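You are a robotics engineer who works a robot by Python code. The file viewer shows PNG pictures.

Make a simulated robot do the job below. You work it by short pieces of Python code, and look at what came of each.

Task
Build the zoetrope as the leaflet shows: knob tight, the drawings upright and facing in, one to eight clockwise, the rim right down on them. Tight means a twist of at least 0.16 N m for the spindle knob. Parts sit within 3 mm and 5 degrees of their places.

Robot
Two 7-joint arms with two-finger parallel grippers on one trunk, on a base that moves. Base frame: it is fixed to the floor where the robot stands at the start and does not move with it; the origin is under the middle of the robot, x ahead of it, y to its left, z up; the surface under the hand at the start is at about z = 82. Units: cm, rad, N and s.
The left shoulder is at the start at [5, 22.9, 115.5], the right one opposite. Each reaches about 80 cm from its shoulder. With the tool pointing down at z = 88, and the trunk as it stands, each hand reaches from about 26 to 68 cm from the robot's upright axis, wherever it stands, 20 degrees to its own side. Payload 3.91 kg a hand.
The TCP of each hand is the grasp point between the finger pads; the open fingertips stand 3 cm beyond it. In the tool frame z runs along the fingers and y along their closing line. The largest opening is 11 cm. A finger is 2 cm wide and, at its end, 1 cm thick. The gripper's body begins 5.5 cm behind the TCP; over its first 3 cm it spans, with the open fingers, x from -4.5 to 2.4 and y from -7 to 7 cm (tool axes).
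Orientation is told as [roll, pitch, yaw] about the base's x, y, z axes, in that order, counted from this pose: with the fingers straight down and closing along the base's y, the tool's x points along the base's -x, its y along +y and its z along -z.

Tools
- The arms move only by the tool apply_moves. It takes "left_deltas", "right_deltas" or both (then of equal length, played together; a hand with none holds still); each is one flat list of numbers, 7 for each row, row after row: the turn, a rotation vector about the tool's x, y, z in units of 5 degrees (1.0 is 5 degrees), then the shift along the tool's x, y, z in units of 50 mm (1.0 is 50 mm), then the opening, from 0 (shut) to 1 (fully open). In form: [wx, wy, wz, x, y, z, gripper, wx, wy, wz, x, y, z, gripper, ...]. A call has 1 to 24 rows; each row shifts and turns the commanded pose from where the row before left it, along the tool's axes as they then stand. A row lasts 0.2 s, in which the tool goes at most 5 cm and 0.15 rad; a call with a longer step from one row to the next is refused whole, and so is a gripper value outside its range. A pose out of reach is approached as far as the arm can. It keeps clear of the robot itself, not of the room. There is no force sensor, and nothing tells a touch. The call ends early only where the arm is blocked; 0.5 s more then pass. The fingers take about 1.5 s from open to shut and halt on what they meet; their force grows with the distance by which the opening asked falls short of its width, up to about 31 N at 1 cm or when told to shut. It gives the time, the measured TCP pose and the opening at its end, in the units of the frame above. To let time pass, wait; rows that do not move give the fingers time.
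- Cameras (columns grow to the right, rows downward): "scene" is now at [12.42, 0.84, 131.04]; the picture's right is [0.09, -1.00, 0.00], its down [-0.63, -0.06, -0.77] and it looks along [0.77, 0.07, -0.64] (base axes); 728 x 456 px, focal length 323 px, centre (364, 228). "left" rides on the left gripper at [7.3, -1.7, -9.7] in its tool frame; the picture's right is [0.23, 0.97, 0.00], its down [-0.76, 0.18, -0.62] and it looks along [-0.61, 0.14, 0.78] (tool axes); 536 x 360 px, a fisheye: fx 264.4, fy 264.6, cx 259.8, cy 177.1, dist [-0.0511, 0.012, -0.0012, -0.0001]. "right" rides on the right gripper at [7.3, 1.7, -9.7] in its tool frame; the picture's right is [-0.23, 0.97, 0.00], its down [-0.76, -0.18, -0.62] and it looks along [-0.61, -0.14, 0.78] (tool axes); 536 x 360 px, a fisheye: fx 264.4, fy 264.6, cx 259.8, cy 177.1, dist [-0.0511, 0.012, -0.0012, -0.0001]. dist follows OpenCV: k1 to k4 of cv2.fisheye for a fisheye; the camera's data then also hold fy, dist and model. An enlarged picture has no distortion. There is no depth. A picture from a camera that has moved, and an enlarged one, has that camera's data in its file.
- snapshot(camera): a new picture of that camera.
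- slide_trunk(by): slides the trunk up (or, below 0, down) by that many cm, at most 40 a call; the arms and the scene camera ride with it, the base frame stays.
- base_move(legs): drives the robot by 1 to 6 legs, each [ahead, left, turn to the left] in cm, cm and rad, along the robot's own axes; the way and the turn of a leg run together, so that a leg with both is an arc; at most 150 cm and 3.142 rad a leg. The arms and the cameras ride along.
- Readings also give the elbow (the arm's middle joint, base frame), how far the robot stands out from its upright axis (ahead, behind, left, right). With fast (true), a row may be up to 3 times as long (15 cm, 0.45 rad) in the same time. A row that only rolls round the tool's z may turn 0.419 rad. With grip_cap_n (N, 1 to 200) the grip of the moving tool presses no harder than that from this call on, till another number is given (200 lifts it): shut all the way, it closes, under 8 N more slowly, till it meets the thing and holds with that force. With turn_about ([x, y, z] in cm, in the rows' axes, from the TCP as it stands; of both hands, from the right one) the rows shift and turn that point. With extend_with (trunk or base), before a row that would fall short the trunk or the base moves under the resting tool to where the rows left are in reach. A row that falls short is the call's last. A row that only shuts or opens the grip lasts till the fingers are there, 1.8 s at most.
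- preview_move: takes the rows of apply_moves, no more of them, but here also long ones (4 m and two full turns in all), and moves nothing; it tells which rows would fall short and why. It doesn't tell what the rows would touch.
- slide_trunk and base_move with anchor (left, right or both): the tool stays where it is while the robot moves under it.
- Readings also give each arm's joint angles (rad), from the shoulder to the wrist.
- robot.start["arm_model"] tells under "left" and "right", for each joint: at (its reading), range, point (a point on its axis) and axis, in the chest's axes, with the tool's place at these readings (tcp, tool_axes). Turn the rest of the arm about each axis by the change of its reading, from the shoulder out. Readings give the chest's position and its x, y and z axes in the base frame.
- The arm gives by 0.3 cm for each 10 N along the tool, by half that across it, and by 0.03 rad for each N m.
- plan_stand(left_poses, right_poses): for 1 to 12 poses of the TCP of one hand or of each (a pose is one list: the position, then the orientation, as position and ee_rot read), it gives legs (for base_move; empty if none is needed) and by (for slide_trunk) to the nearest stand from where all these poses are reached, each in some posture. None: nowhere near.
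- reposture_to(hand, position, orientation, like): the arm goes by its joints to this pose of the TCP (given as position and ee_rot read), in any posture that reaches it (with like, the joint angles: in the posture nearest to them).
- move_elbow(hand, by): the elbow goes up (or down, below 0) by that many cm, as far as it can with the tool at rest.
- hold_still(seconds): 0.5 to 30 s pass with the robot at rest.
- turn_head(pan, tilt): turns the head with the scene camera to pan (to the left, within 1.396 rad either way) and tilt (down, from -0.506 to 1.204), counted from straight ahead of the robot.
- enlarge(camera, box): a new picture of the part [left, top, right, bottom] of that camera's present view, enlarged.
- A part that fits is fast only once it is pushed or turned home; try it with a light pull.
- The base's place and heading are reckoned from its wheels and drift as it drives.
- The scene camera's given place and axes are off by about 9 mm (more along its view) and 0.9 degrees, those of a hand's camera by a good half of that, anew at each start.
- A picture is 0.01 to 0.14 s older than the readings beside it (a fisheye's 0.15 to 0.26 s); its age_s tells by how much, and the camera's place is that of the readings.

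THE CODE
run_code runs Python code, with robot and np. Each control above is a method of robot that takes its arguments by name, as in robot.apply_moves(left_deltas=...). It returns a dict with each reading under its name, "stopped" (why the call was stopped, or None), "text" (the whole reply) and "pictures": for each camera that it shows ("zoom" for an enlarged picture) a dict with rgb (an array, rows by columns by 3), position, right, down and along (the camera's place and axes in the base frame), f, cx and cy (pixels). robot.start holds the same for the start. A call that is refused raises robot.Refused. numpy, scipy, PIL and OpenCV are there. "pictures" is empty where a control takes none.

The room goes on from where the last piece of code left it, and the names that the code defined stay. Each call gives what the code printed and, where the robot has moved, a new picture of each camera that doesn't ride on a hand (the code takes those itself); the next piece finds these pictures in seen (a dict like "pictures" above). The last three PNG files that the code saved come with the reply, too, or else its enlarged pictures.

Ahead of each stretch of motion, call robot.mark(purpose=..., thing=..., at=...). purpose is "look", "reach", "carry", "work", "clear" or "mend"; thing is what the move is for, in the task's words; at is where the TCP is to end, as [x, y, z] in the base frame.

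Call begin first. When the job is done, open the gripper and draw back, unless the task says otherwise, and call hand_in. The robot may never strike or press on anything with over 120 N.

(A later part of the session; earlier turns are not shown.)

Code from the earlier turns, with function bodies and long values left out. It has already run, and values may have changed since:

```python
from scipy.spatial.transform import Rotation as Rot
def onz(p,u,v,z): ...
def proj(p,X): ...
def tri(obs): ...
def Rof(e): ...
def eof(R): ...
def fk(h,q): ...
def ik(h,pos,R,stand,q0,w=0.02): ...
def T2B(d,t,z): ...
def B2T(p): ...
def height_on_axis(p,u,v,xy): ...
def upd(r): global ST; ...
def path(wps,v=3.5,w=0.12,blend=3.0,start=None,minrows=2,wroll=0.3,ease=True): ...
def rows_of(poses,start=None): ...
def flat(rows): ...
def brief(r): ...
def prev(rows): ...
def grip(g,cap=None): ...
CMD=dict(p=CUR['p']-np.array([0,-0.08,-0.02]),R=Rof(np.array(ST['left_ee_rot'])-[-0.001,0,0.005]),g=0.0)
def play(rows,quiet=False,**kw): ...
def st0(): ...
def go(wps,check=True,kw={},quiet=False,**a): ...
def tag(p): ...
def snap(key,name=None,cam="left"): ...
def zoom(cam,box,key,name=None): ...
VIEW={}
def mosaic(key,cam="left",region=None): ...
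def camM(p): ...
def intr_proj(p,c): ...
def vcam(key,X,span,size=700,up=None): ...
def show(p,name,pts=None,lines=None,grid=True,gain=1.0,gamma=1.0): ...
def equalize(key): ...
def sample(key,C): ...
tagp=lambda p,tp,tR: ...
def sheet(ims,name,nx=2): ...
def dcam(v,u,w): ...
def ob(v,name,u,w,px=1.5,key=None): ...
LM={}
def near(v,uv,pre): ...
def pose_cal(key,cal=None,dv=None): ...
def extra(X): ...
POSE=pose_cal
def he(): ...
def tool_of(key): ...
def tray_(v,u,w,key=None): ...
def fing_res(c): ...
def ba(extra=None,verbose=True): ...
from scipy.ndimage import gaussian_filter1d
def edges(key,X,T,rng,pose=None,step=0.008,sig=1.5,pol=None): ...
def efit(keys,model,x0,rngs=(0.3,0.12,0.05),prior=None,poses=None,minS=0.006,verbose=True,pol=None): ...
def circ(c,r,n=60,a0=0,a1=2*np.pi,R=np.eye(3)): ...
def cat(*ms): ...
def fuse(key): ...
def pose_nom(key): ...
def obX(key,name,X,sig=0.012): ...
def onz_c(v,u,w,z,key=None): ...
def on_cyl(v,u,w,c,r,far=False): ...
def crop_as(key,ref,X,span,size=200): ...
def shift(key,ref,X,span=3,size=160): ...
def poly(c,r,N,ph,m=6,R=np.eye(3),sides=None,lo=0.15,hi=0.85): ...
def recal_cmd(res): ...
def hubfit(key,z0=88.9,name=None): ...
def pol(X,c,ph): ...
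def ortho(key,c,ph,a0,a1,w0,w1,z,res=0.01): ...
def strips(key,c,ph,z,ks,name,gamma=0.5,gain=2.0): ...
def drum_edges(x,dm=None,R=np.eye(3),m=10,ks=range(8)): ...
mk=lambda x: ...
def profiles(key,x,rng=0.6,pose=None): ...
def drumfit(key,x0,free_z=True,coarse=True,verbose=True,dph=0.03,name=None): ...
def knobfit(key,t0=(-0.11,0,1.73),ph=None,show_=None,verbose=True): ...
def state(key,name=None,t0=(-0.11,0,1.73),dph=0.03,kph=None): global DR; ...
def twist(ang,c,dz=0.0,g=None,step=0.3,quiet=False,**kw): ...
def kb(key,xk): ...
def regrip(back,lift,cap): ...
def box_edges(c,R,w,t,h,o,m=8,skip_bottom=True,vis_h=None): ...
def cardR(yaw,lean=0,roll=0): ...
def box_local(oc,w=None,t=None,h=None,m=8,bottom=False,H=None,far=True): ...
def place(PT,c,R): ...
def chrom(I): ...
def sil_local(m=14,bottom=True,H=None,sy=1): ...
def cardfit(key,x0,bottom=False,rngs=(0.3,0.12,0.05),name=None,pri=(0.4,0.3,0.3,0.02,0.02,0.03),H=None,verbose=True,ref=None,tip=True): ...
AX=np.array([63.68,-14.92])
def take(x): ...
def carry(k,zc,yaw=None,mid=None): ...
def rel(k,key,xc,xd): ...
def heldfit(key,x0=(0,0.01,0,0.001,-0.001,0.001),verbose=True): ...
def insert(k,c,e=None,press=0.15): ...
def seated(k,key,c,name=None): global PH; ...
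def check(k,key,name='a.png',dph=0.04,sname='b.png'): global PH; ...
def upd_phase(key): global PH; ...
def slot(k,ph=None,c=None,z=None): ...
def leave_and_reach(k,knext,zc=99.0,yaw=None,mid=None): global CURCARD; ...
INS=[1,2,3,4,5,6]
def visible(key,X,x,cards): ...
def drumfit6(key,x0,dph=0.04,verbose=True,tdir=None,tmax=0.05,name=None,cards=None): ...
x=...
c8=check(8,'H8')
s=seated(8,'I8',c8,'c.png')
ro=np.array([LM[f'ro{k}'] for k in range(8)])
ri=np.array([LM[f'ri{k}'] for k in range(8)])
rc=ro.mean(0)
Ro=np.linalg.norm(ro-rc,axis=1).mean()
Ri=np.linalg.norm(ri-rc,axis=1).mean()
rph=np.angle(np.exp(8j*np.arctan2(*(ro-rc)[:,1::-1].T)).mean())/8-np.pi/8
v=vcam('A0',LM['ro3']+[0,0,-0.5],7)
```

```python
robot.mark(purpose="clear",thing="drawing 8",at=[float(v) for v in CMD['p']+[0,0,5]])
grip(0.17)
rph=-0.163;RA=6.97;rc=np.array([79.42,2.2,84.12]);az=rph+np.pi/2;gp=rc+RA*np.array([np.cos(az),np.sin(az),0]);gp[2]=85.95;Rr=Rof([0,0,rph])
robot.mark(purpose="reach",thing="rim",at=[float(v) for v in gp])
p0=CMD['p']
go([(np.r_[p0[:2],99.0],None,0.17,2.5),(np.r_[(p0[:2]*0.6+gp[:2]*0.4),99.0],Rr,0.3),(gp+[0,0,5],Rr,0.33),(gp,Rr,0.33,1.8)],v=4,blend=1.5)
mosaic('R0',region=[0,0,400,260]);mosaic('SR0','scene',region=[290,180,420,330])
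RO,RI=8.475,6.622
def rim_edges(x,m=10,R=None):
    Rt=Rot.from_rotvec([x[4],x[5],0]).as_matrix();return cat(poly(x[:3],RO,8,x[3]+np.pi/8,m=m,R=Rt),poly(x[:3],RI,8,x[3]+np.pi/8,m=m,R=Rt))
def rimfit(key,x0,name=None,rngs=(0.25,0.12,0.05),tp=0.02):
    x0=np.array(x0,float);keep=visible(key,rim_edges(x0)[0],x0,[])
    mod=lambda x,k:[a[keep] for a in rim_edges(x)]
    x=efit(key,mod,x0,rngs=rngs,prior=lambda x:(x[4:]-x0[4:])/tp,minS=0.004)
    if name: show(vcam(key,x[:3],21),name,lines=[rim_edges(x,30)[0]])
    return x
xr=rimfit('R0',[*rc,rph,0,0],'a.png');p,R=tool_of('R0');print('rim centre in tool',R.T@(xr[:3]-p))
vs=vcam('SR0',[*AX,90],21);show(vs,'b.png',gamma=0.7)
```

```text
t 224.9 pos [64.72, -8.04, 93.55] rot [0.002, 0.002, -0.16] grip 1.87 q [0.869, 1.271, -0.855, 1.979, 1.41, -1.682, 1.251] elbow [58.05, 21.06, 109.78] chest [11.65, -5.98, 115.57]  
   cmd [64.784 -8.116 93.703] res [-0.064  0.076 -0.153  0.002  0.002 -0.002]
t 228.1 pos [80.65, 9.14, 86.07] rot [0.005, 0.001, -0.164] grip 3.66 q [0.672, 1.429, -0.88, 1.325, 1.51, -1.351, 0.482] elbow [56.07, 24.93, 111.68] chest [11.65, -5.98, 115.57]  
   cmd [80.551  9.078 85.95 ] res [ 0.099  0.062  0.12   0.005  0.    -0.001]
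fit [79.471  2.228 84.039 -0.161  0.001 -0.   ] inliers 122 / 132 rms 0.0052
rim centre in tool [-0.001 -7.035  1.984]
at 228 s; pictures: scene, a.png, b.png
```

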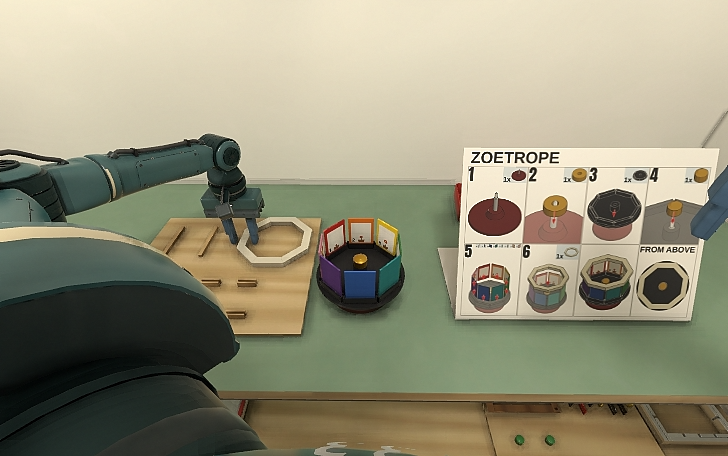

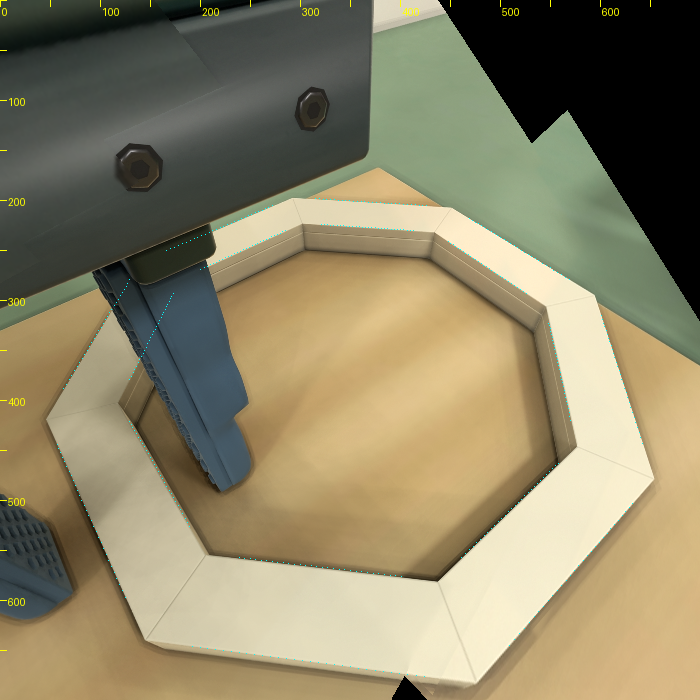

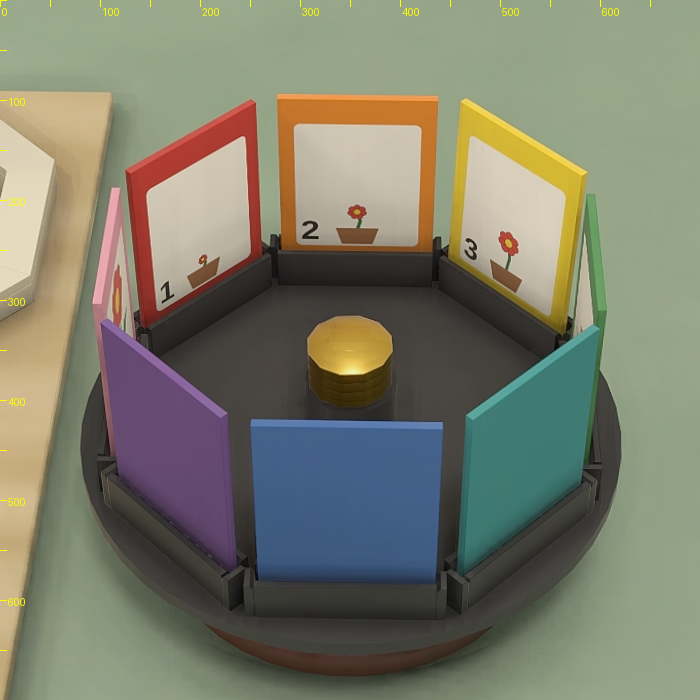

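```python
xs=drumfit6('SR0',[63.85,-14.91,87.88,-0.16],dph=0.04,name='a.png');ztop=xs[2]+6.13
tops={1:((129,171),(253,102)),2:((277,97),(438,98)),3:((462,101),(585,173)),4:((591,195),(602,309)),5:((597,326),(470,416)),6:((443,425),(251,424)),7:((224,414),(104,321)),8:((97,301),(116,189))}
for k,(a,b) in tops.items():
    A=onz_c(vs,*a,ztop);B=onz_c(vs,*b,ztop);az_=xs[3]+np.pi/4*(2-k);u=np.array([np.cos(az_),np.sin(az_),0]);w=np.array([-u[1],u[0],0]);m=(A+B)/2-np.r_[xs[:2],ztop]
    print(k,'radius',round(m@u,2),'along',round(m@w,2),'len',round(np.linalg.norm(A-B),2),'skew',round((A-B)@u,2))
```

```text
fit [ 63.784 -14.952  87.924  -0.163   0.      0.003] inliers 164 / 178 rms 0.0103
1 radius 6.99 along -0.01 len 4.91 skew 0.05
2 radius 6.97 along -0.06 len 5.01 skew -0.06
3 radius 7.25 along 0.03 len 4.97 skew -0.13
4 radius 7.01 along -0.02 len 4.89 skew 0.01
5 radius 7.03 along 0.12 len 4.98 skew 0.05
6 radius 7.01 along 0.06 len 5.01 skew -0.08
7 radius 7.01 along 0.02 len 4.94 skew -0.06
8 radius 6.99 along 0.03 len 4.84 skew 0.01
at 228 s; pictures: a.png
```

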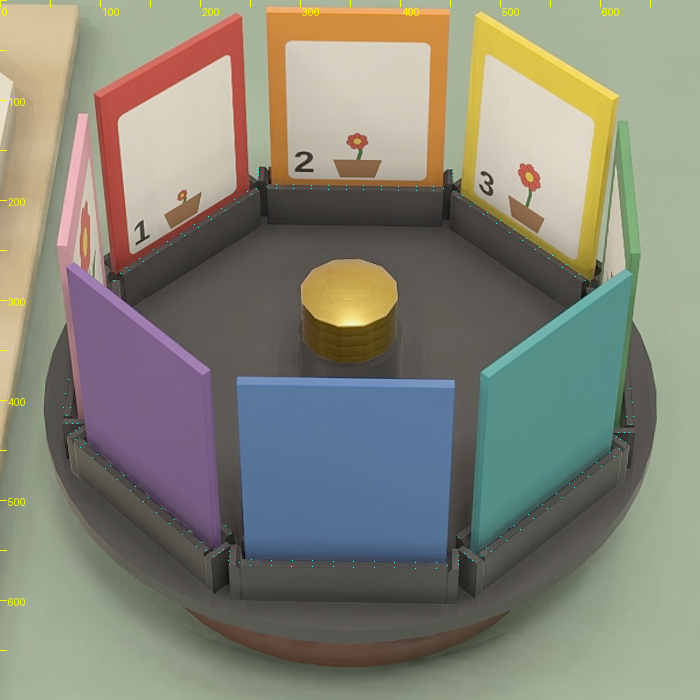

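```python
go([(CMD['p']+CMD['R']@[0,-0.06,0],None,0.24)],v=1.0,quiet=True,check=False);grip(0.0)
PH=-0.162;az3=PH-np.pi/4;cen=AX+0.08*np.array([np.cos(az3),np.sin(az3)]);Rh=Rof([0,0,PH-0.002])
hov=np.r_[cen,94.05+0.9+1.25]-Rh@[0,-6.975,1.984];p0=CMD['p']
robot.mark(purpose="carry",thing="rim",at=[float(v) for v in hov-[0,0,1.75]])
go([(p0+[0,0,2],None,0,1.5),(np.r_[p0[:2]+0.15*(hov-p0)[:2],hov[2]+1.2],None,0,3.5),(hov+[0,0,1.4],Rh,0),(hov,Rh,0,1.0)],v=3.5,blend=1.5)
mosaic('R1',region=[0,0,400,260]);mosaic('SR1','scene',region=[290,170,420,330])
p,R=tool_of('R1');xr=rimfit('R1',[*(p+R@[0,-6.975,1.984]),PH,0,0],'a.png',rngs=(0.35,0.2,0.1,0.05));print('rim centre in tool',R.T@(xr[:3]-p))
vs=vcam('SR1',[*AX,92],21);show(vs,'b.png',gamma=0.8)
```

```text
t 229.9 pos [80.72, 9.11, 86.1] rot [0.005, 0.001, -0.164] grip 1.63 q [0.672, 1.428, -0.88, 1.325, 1.508, -1.353, 0.483] elbow [56.07, 24.93, 111.68] chest [11.65, -5.98, 115.57]  
   cmd [80.541  9.018 85.95 ] res [ 0.179  0.092  0.15   0.005  0.    -0.001]
t 233.0 pos [64.99, -8.11, 98.22] rot [0.004, 0.0, -0.16] grip 1.63 q [0.955, 1.258, -0.801, 1.977, 1.473, -1.806, 1.26] elbow [58.74, 20.15, 110.62] chest [11.57, -5.98, 115.74]  
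   cmd [64.865 -8.104 98.184] res [ 0.125 -0.006  0.036  0.004 -0.001  0.004]
fit [ 63.747 -15.004  96.379  -0.162   0.      0.001] inliers 118 / 119 rms 0.0047
rim centre in tool [ 0.041 -6.989  1.87 ]
at 233 s; pictures: scene, a.png, b.png
```

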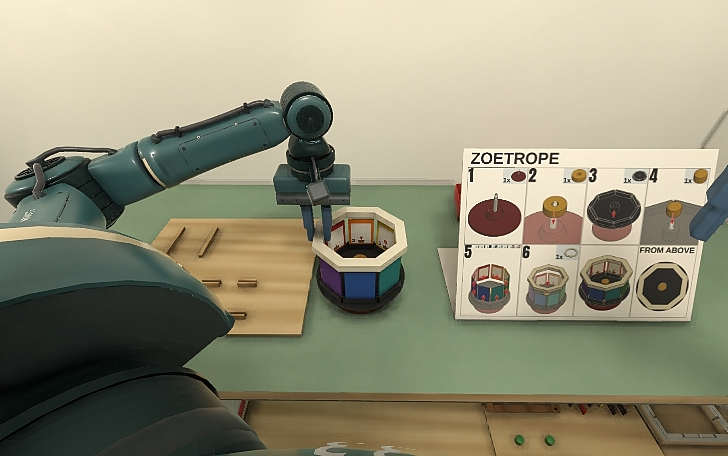

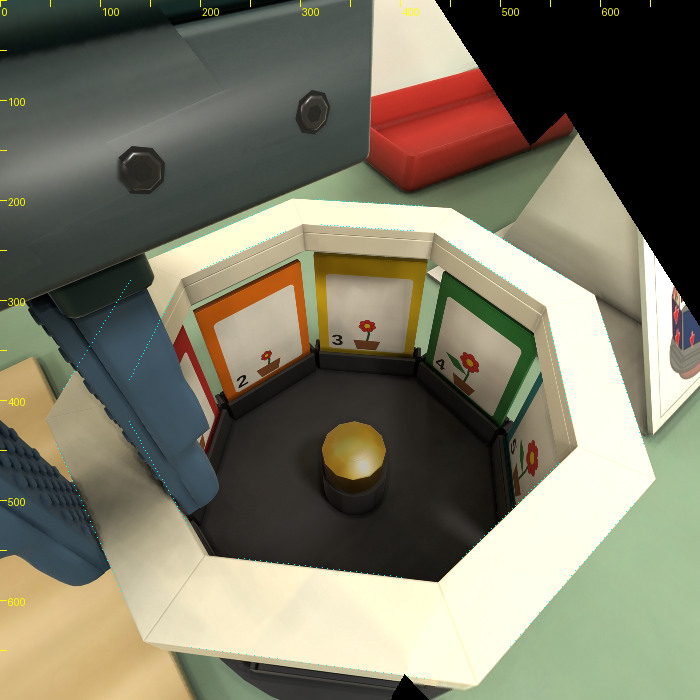

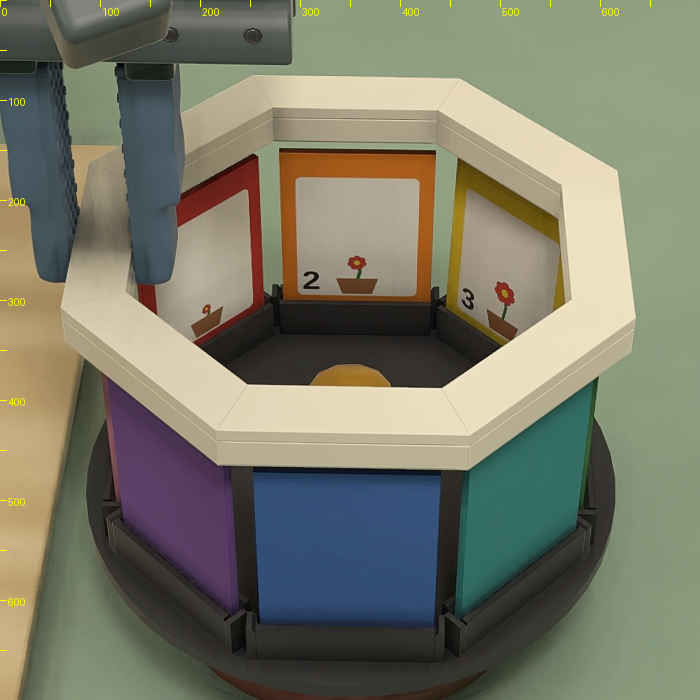

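```python
kz=87.9+0.74+1.55
best=None
for a0 in (0,8,16,23):
    xk_=efit('R1',lambda x,k:poly([x[0],x[1],kz],x[3],12,x[2]),[*AX,np.radians(a0),1.3],rngs=(0.25,0.12,0.05))
x3=efit('R1',lambda x,k:cat(poly(x[:3],1.3,12,x[3])),[*xk_[:2],kz,xk_[2]],rngs=(0.1,0.05))
xd=drumfit6('R1',[*AX,87.9,PH],dph=0.02)
print('hand: rim',xr[:4],'drum',xd[:4],'knob',xk_[:2])
xrs=efit('SR1',lambda x,k:rim_edges(np.r_[x,0,0]),[*xr[:4]],rngs=(0.35,0.2,0.1,0.05));xds=drumfit6('SR1',[63.8,-14.93,87.9,PH],dph=0.02)
print('scene: rim',xrs,'drum',xds[:4])
print('hand offset',xr[:2]-xd[:2],xr[:2]-xk_[:2],'scene',xrs[:3]-xds[:3])
```

```text
fit [ 63.6   -15.046   0.179   1.307] inliers 72 / 72 rms 0.0019
fit [ 63.6   -15.046   0.179   1.305] inliers 72 / 72 rms 0.0018
fit [ 63.6   -15.046   0.179   1.305] inliers 72 / 72 rms 0.0017
fit [ 63.6   -15.046   0.183   1.311] inliers 72 / 72 rms 0.0019
fit [ 63.576 -15.019  90.259   0.179] inliers 72 / 72 rms 0.0018
fit [ 63.598 -15.147  88.092  -0.164  -0.009  -0.006] inliers 92 / 180 rms 0.0115
hand: rim [ 63.747 -15.004  96.379  -0.162] drum [ 63.598 -15.147  88.092  -0.164] knob [ 63.6   -15.046]
fit [ 63.702 -14.921  96.428  -0.165] inliers 146 / 160 rms 0.0107
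fit [ 64.258 -15.029  87.661  -0.161  -0.003  -0.005] inliers 96 / 178 rms 0.0124
scene: rim [ 63.702 -14.921  96.428  -0.165] drum [ 64.258 -15.029  87.661  -0.161]
hand offset [0.149 0.142] [0.147 0.042] scene [-0.556  0.109  8.767]
at 233 s; pictures: none, as the robot has not moved
```

```python
q=CMD['p']+[-0.11,-0.08,0]
robot.mark(purpose="work",thing="rim",at=[float(v) for v in q-[0,0,1.95]])
go([(q-[0,0,0.4],None,0,0.4),(q-[0,0,1.5],None,0,0.3)],v=0.3,blend=0.1)
def rimstate(key,a='a.png',b='b.png',t0=(0.04,-6.989,1.87)):
    mosaic(key,region=[0,0,400,260]);VIEW[key]['full']['contact']=True;mosaic('S'+key,'scene',region=[290,170,420,330])
    p,R=tool_of(key);xr=rimfit(key,[*(p+R@t0),PH,0,0],a,rngs=(0.35,0.2,0.1,0.05));print('rim centre in tool',R.T@(xr[:3]-p))
    x3=efit(key,lambda x,k:cat(poly(x[:3],1.3,12,x[3])),[63.6,-15.0,90.2,0.179],rngs=(0.3,0.15,0.08,0.05));print('rim minus knob',xr[:3]-x3[:3],'(seated z about 4.24)')
    show(vcam('S'+key,[*AX,91],21),b,gamma=0.8);return xr
xr=rimstate('R2')
```

```text
t 234.7 pos [64.9, -8.07, 96.61] rot [0.005, 0.003, -0.162] grip 1.63 q [0.922, 1.258, -0.815, 1.979, 1.447, -1.768, 1.258] elbow [58.28, 20.43, 109.99] chest [11.58, -5.97, 115.74]  
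   cmd [64.755 -8.184 96.684] res [ 0.145  0.114 -0.074  0.005  0.002  0.002]
fit [ 63.666 -14.978  94.756  -0.163   0.001   0.001] inliers 117 / 118 rms 0.0046
rim centre in tool [ 0.042 -6.988  1.873]
fit [ 63.677 -14.825  90.217   0.177] inliers 72 / 72 rms 0.0016
rim minus knob [-0.011 -0.153  4.539] (seated z about 4.24)
at 235 s; pictures: scene, a.png, b.png
```

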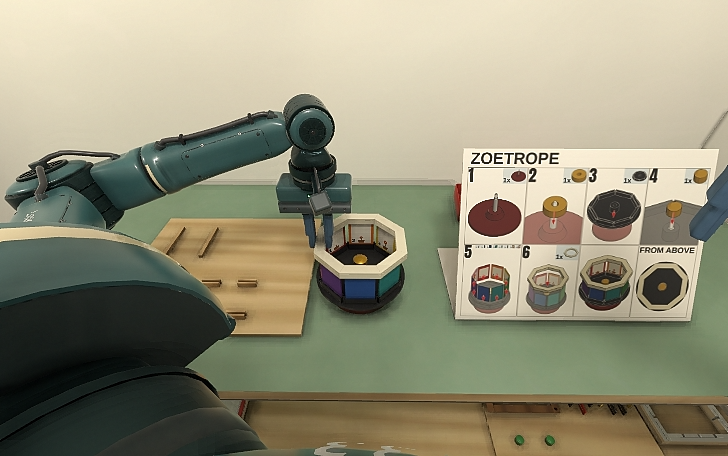

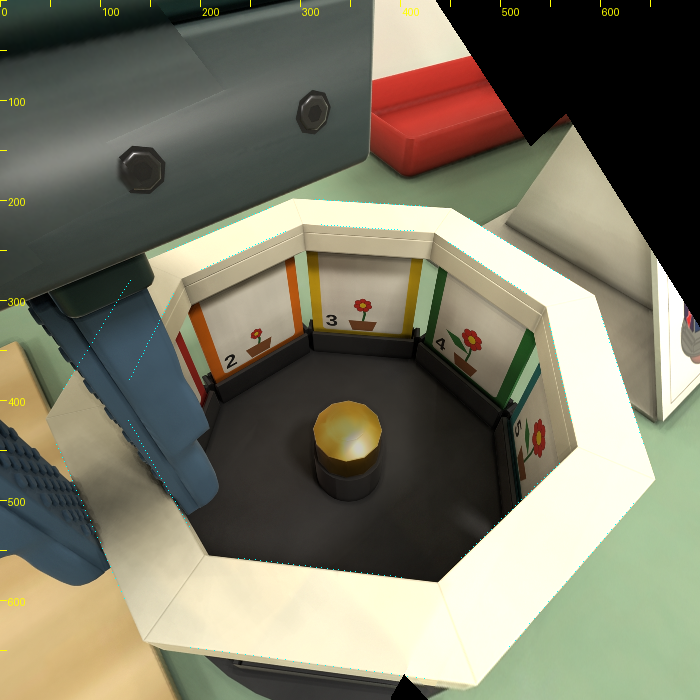

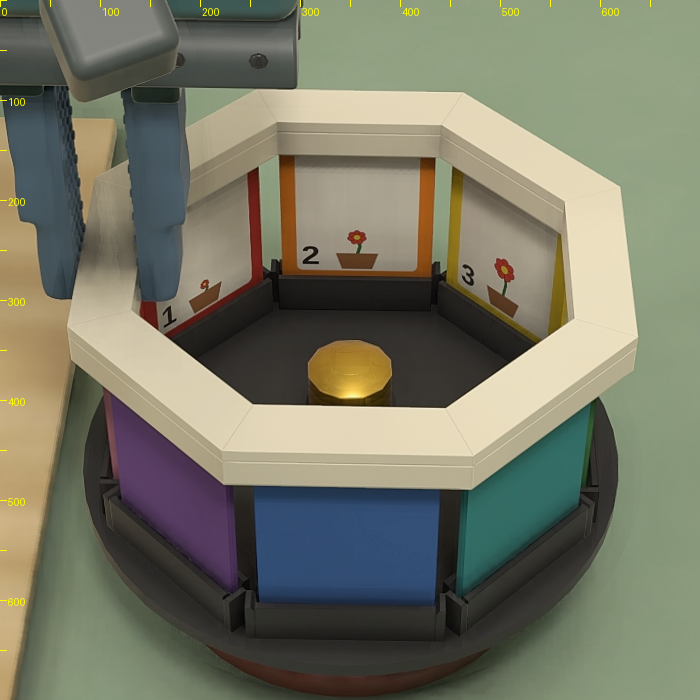

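```python
q=CMD['p']+[0.01,0.11,0]
go([(q-[0,0,0.15],None,0,0.2),(q-[0,0,0.55],None,0,0.2)],v=0.2,blend=0.05)
xr=rimstate('R3')
```

```text
t 235.9 pos [64.79, -7.96, 96.45] rot [-0.004, 0.0, -0.163] grip 1.63 q [0.908, 1.271, -0.813, 1.984, 1.449, -1.747, 1.253] elbow [58.31, 21.04, 110.3] chest [11.54, -5.96, 115.75]  
   cmd [64.765 -8.074 96.134] res [ 0.025  0.114  0.316 -0.004  0.001  0.001]
fit [ 63.579 -14.86   94.611  -0.163  -0.005   0.001] inliers 117 / 118 rms 0.0047
rim centre in tool [ 0.039 -6.987  1.873]
fit [ 63.58  -14.847  90.353   0.177] inliers 72 / 72 rms 0.0012
rim minus knob [-0.001 -0.012  4.259] (seated z about 4.24)
at 236 s; pictures: scene, a.png, b.png
```

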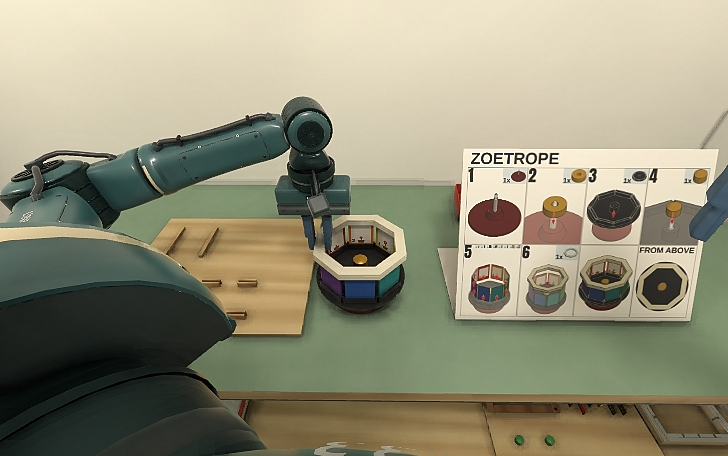

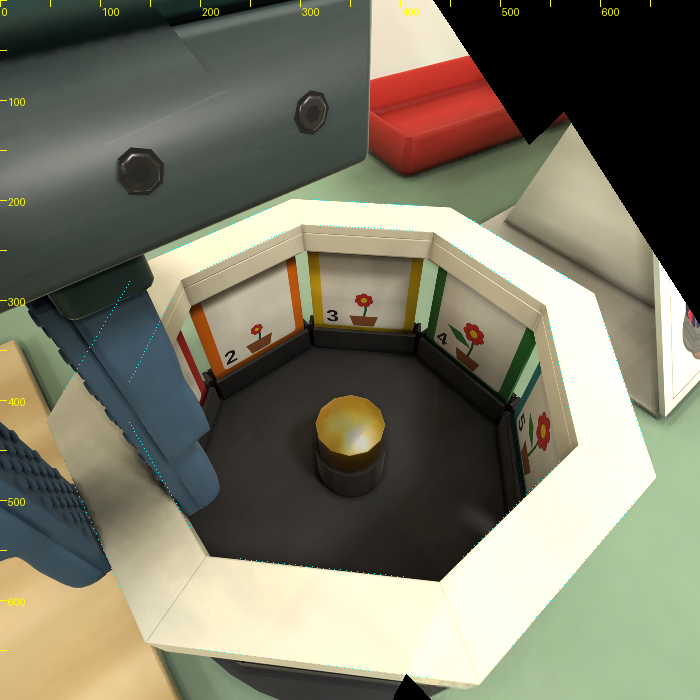

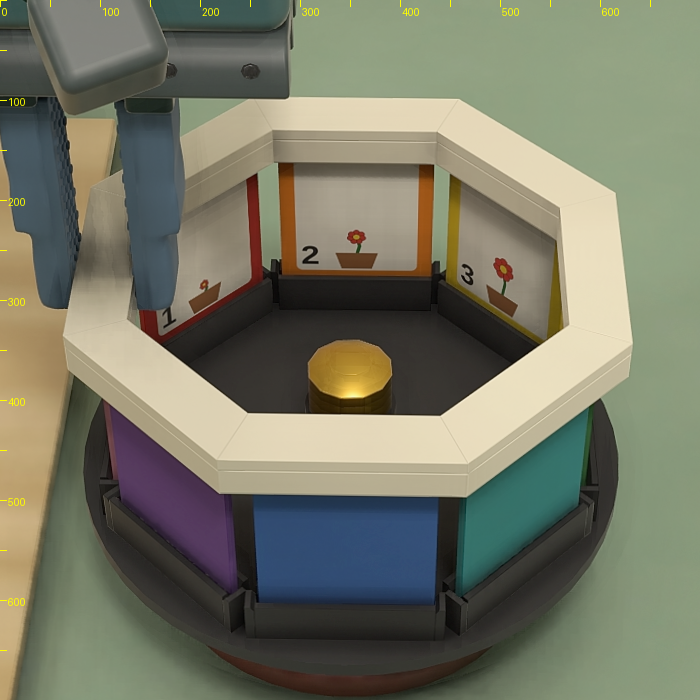

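```python
for key,x0 in (('G2',[63.65,-14.97,87.93,-0.165]),('E1',[63.7,-14.98,88.18,-0.162]),('H1',[63.7,-14.89,87.72,-0.175]),('SF0',[63.9,-14.95,87.85,-0.167])):
    x=drumfit6(key,x0,dph=0.01,cards=[],verbose=False);o,M=POSE(key);Rt=Rot.from_rotvec([x[4],x[5],0]).as_matrix();out=[]
    for k in range(8):
        a=x[3]+k*np.pi/4;u=Rt@np.array([np.cos(a),np.sin(a),0]);w=Rt@np.array([-np.sin(a),np.cos(a),0]);d=(x[:3]+6.548*u-o);d/=np.linalg.norm(d)
        for rad,sg in ((6.548,1),(7.53,-1)):
            if sg*(d@u)<0.4: continue
            hs=np.arange(0.9,1.8,0.01);X=x[:3]+rad*u+np.linspace(-1.8,1.8,12)[None,:,None]*w-hs[:,None,None]*Rt[:,2]
            if not visible(key,X[45],x,[]).all(): continue
            I=sample(key,(X.reshape(-1,3)-o)@M).reshape(len(hs),12,3).mean((1,2));g=abs(gaussian_filter1d(I,2,order=1));out.append((k,'in' if sg>0 else 'out',round(float(hs[g.argmax()]),2)))
    print(key,out)
```

```text
G2 [(4, 'in', 1.46)]
E1 [(0, 'in', 1.4)]
H1 [(5, 'in', 1.39), (6, 'in', 1.41), (7, 'in', 1.42)]
SF0 [(0, 'in', 1.42), (1, 'in', 1.41), (4, 'out', 1.42), (5, 'out', 1.39), (7, 'in', 1.4)]
at 236 s; pictures: none, as the robot has not moved
```

```python
robot.mark(purpose="clear",thing="rim",at=[56.0,4.0,106.0])
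play([[0,0,0,0,0,-0.2/5,0.0]],quiet=True)
grip(0.33)
p0=CMD['p']
go([(p0+[0,0,5],None,0.36,2.0),(np.array([56,4,106.]),None,1.0)],v=3,blend=2)
mosaic('Z0',region=[0,40,330,280]);mosaic('SZ0','scene',region=[290,170,420,330])
vs=vcam('SZ0',[*AX,89.5],23);show(vs,'a.png',gamma=0.8)
show(vcam('Z0',[*AX,89.5],24),'b.png',gamma=0.8)
xrs=efit('SZ0',lambda x,k:rim_edges(x),[63.7,-14.92,94.5,PH,0,0],rngs=(0.35,0.2,0.1,0.05))
xk_=efit('SZ0',lambda x,k:poly([x[0],x[1],xrs[2]-4.25],1.3,12,x[2]),[63.7,-14.92,0.177],rngs=(0.3,0.15,0.08,0.05))
xrh=efit('Z0',lambda x,k:rim_edges(x),[63.65,-14.92,94.5,PH,0,0],rngs=(0.35,0.2,0.1,0.05))
```

```text
t 237.2 pos [64.79, -7.93, 96.41] rot [-0.004, 0.002, -0.163] grip 3.66 q [0.906, 1.272, -0.813, 1.986, 1.45, -1.745, 1.253] elbow [58.13, 21.17, 110.26] chest [11.57, -5.97, 115.74]  
   cmd [64.765 -8.074 96.334] res [ 0.025  0.144  0.076 -0.004  0.003  0.001]
t 239.6 pos [55.83, 3.92, 106.13] rot [0.001, -0.003, -0.163] grip 11.0 q [1.054, 1.895, -0.735, 2.374, 1.925, -1.686, 1.185] elbow [47.54, 32.79, 120.68] chest [11.54, -5.97, 115.19]  
   cmd [ 56.   4. 106.] res [-0.17  -0.08   0.13   0.    -0.003  0.001]
fit [ 63.49  -14.898  94.709  -0.164   0.002   0.003] inliers 160 / 160 rms 0.0062
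fit [ 63.445 -14.867   0.169] inliers 72 / 72 rms 0.0071
fit [ 63.424 -14.805  94.684  -0.164   0.      0.006] inliers 115 / 160 rms 0.0074
at 240 s; pictures: scene, a.png, b.png
```

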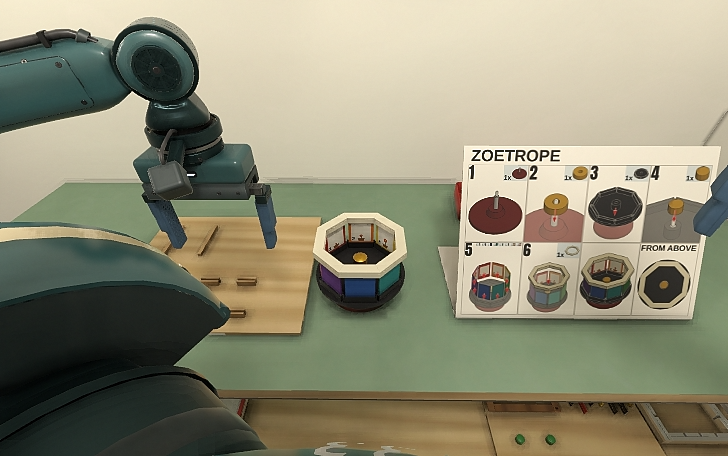

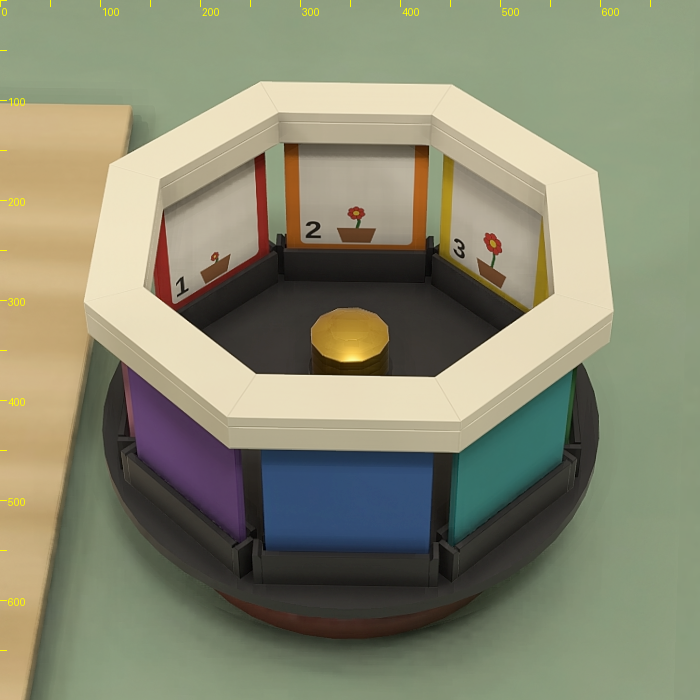

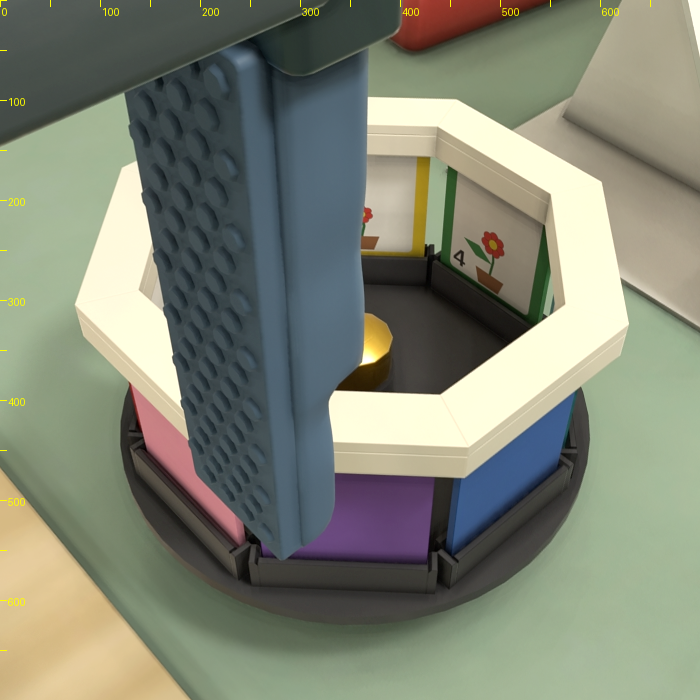

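Request:
hand_in()

```text
Handed in.
```

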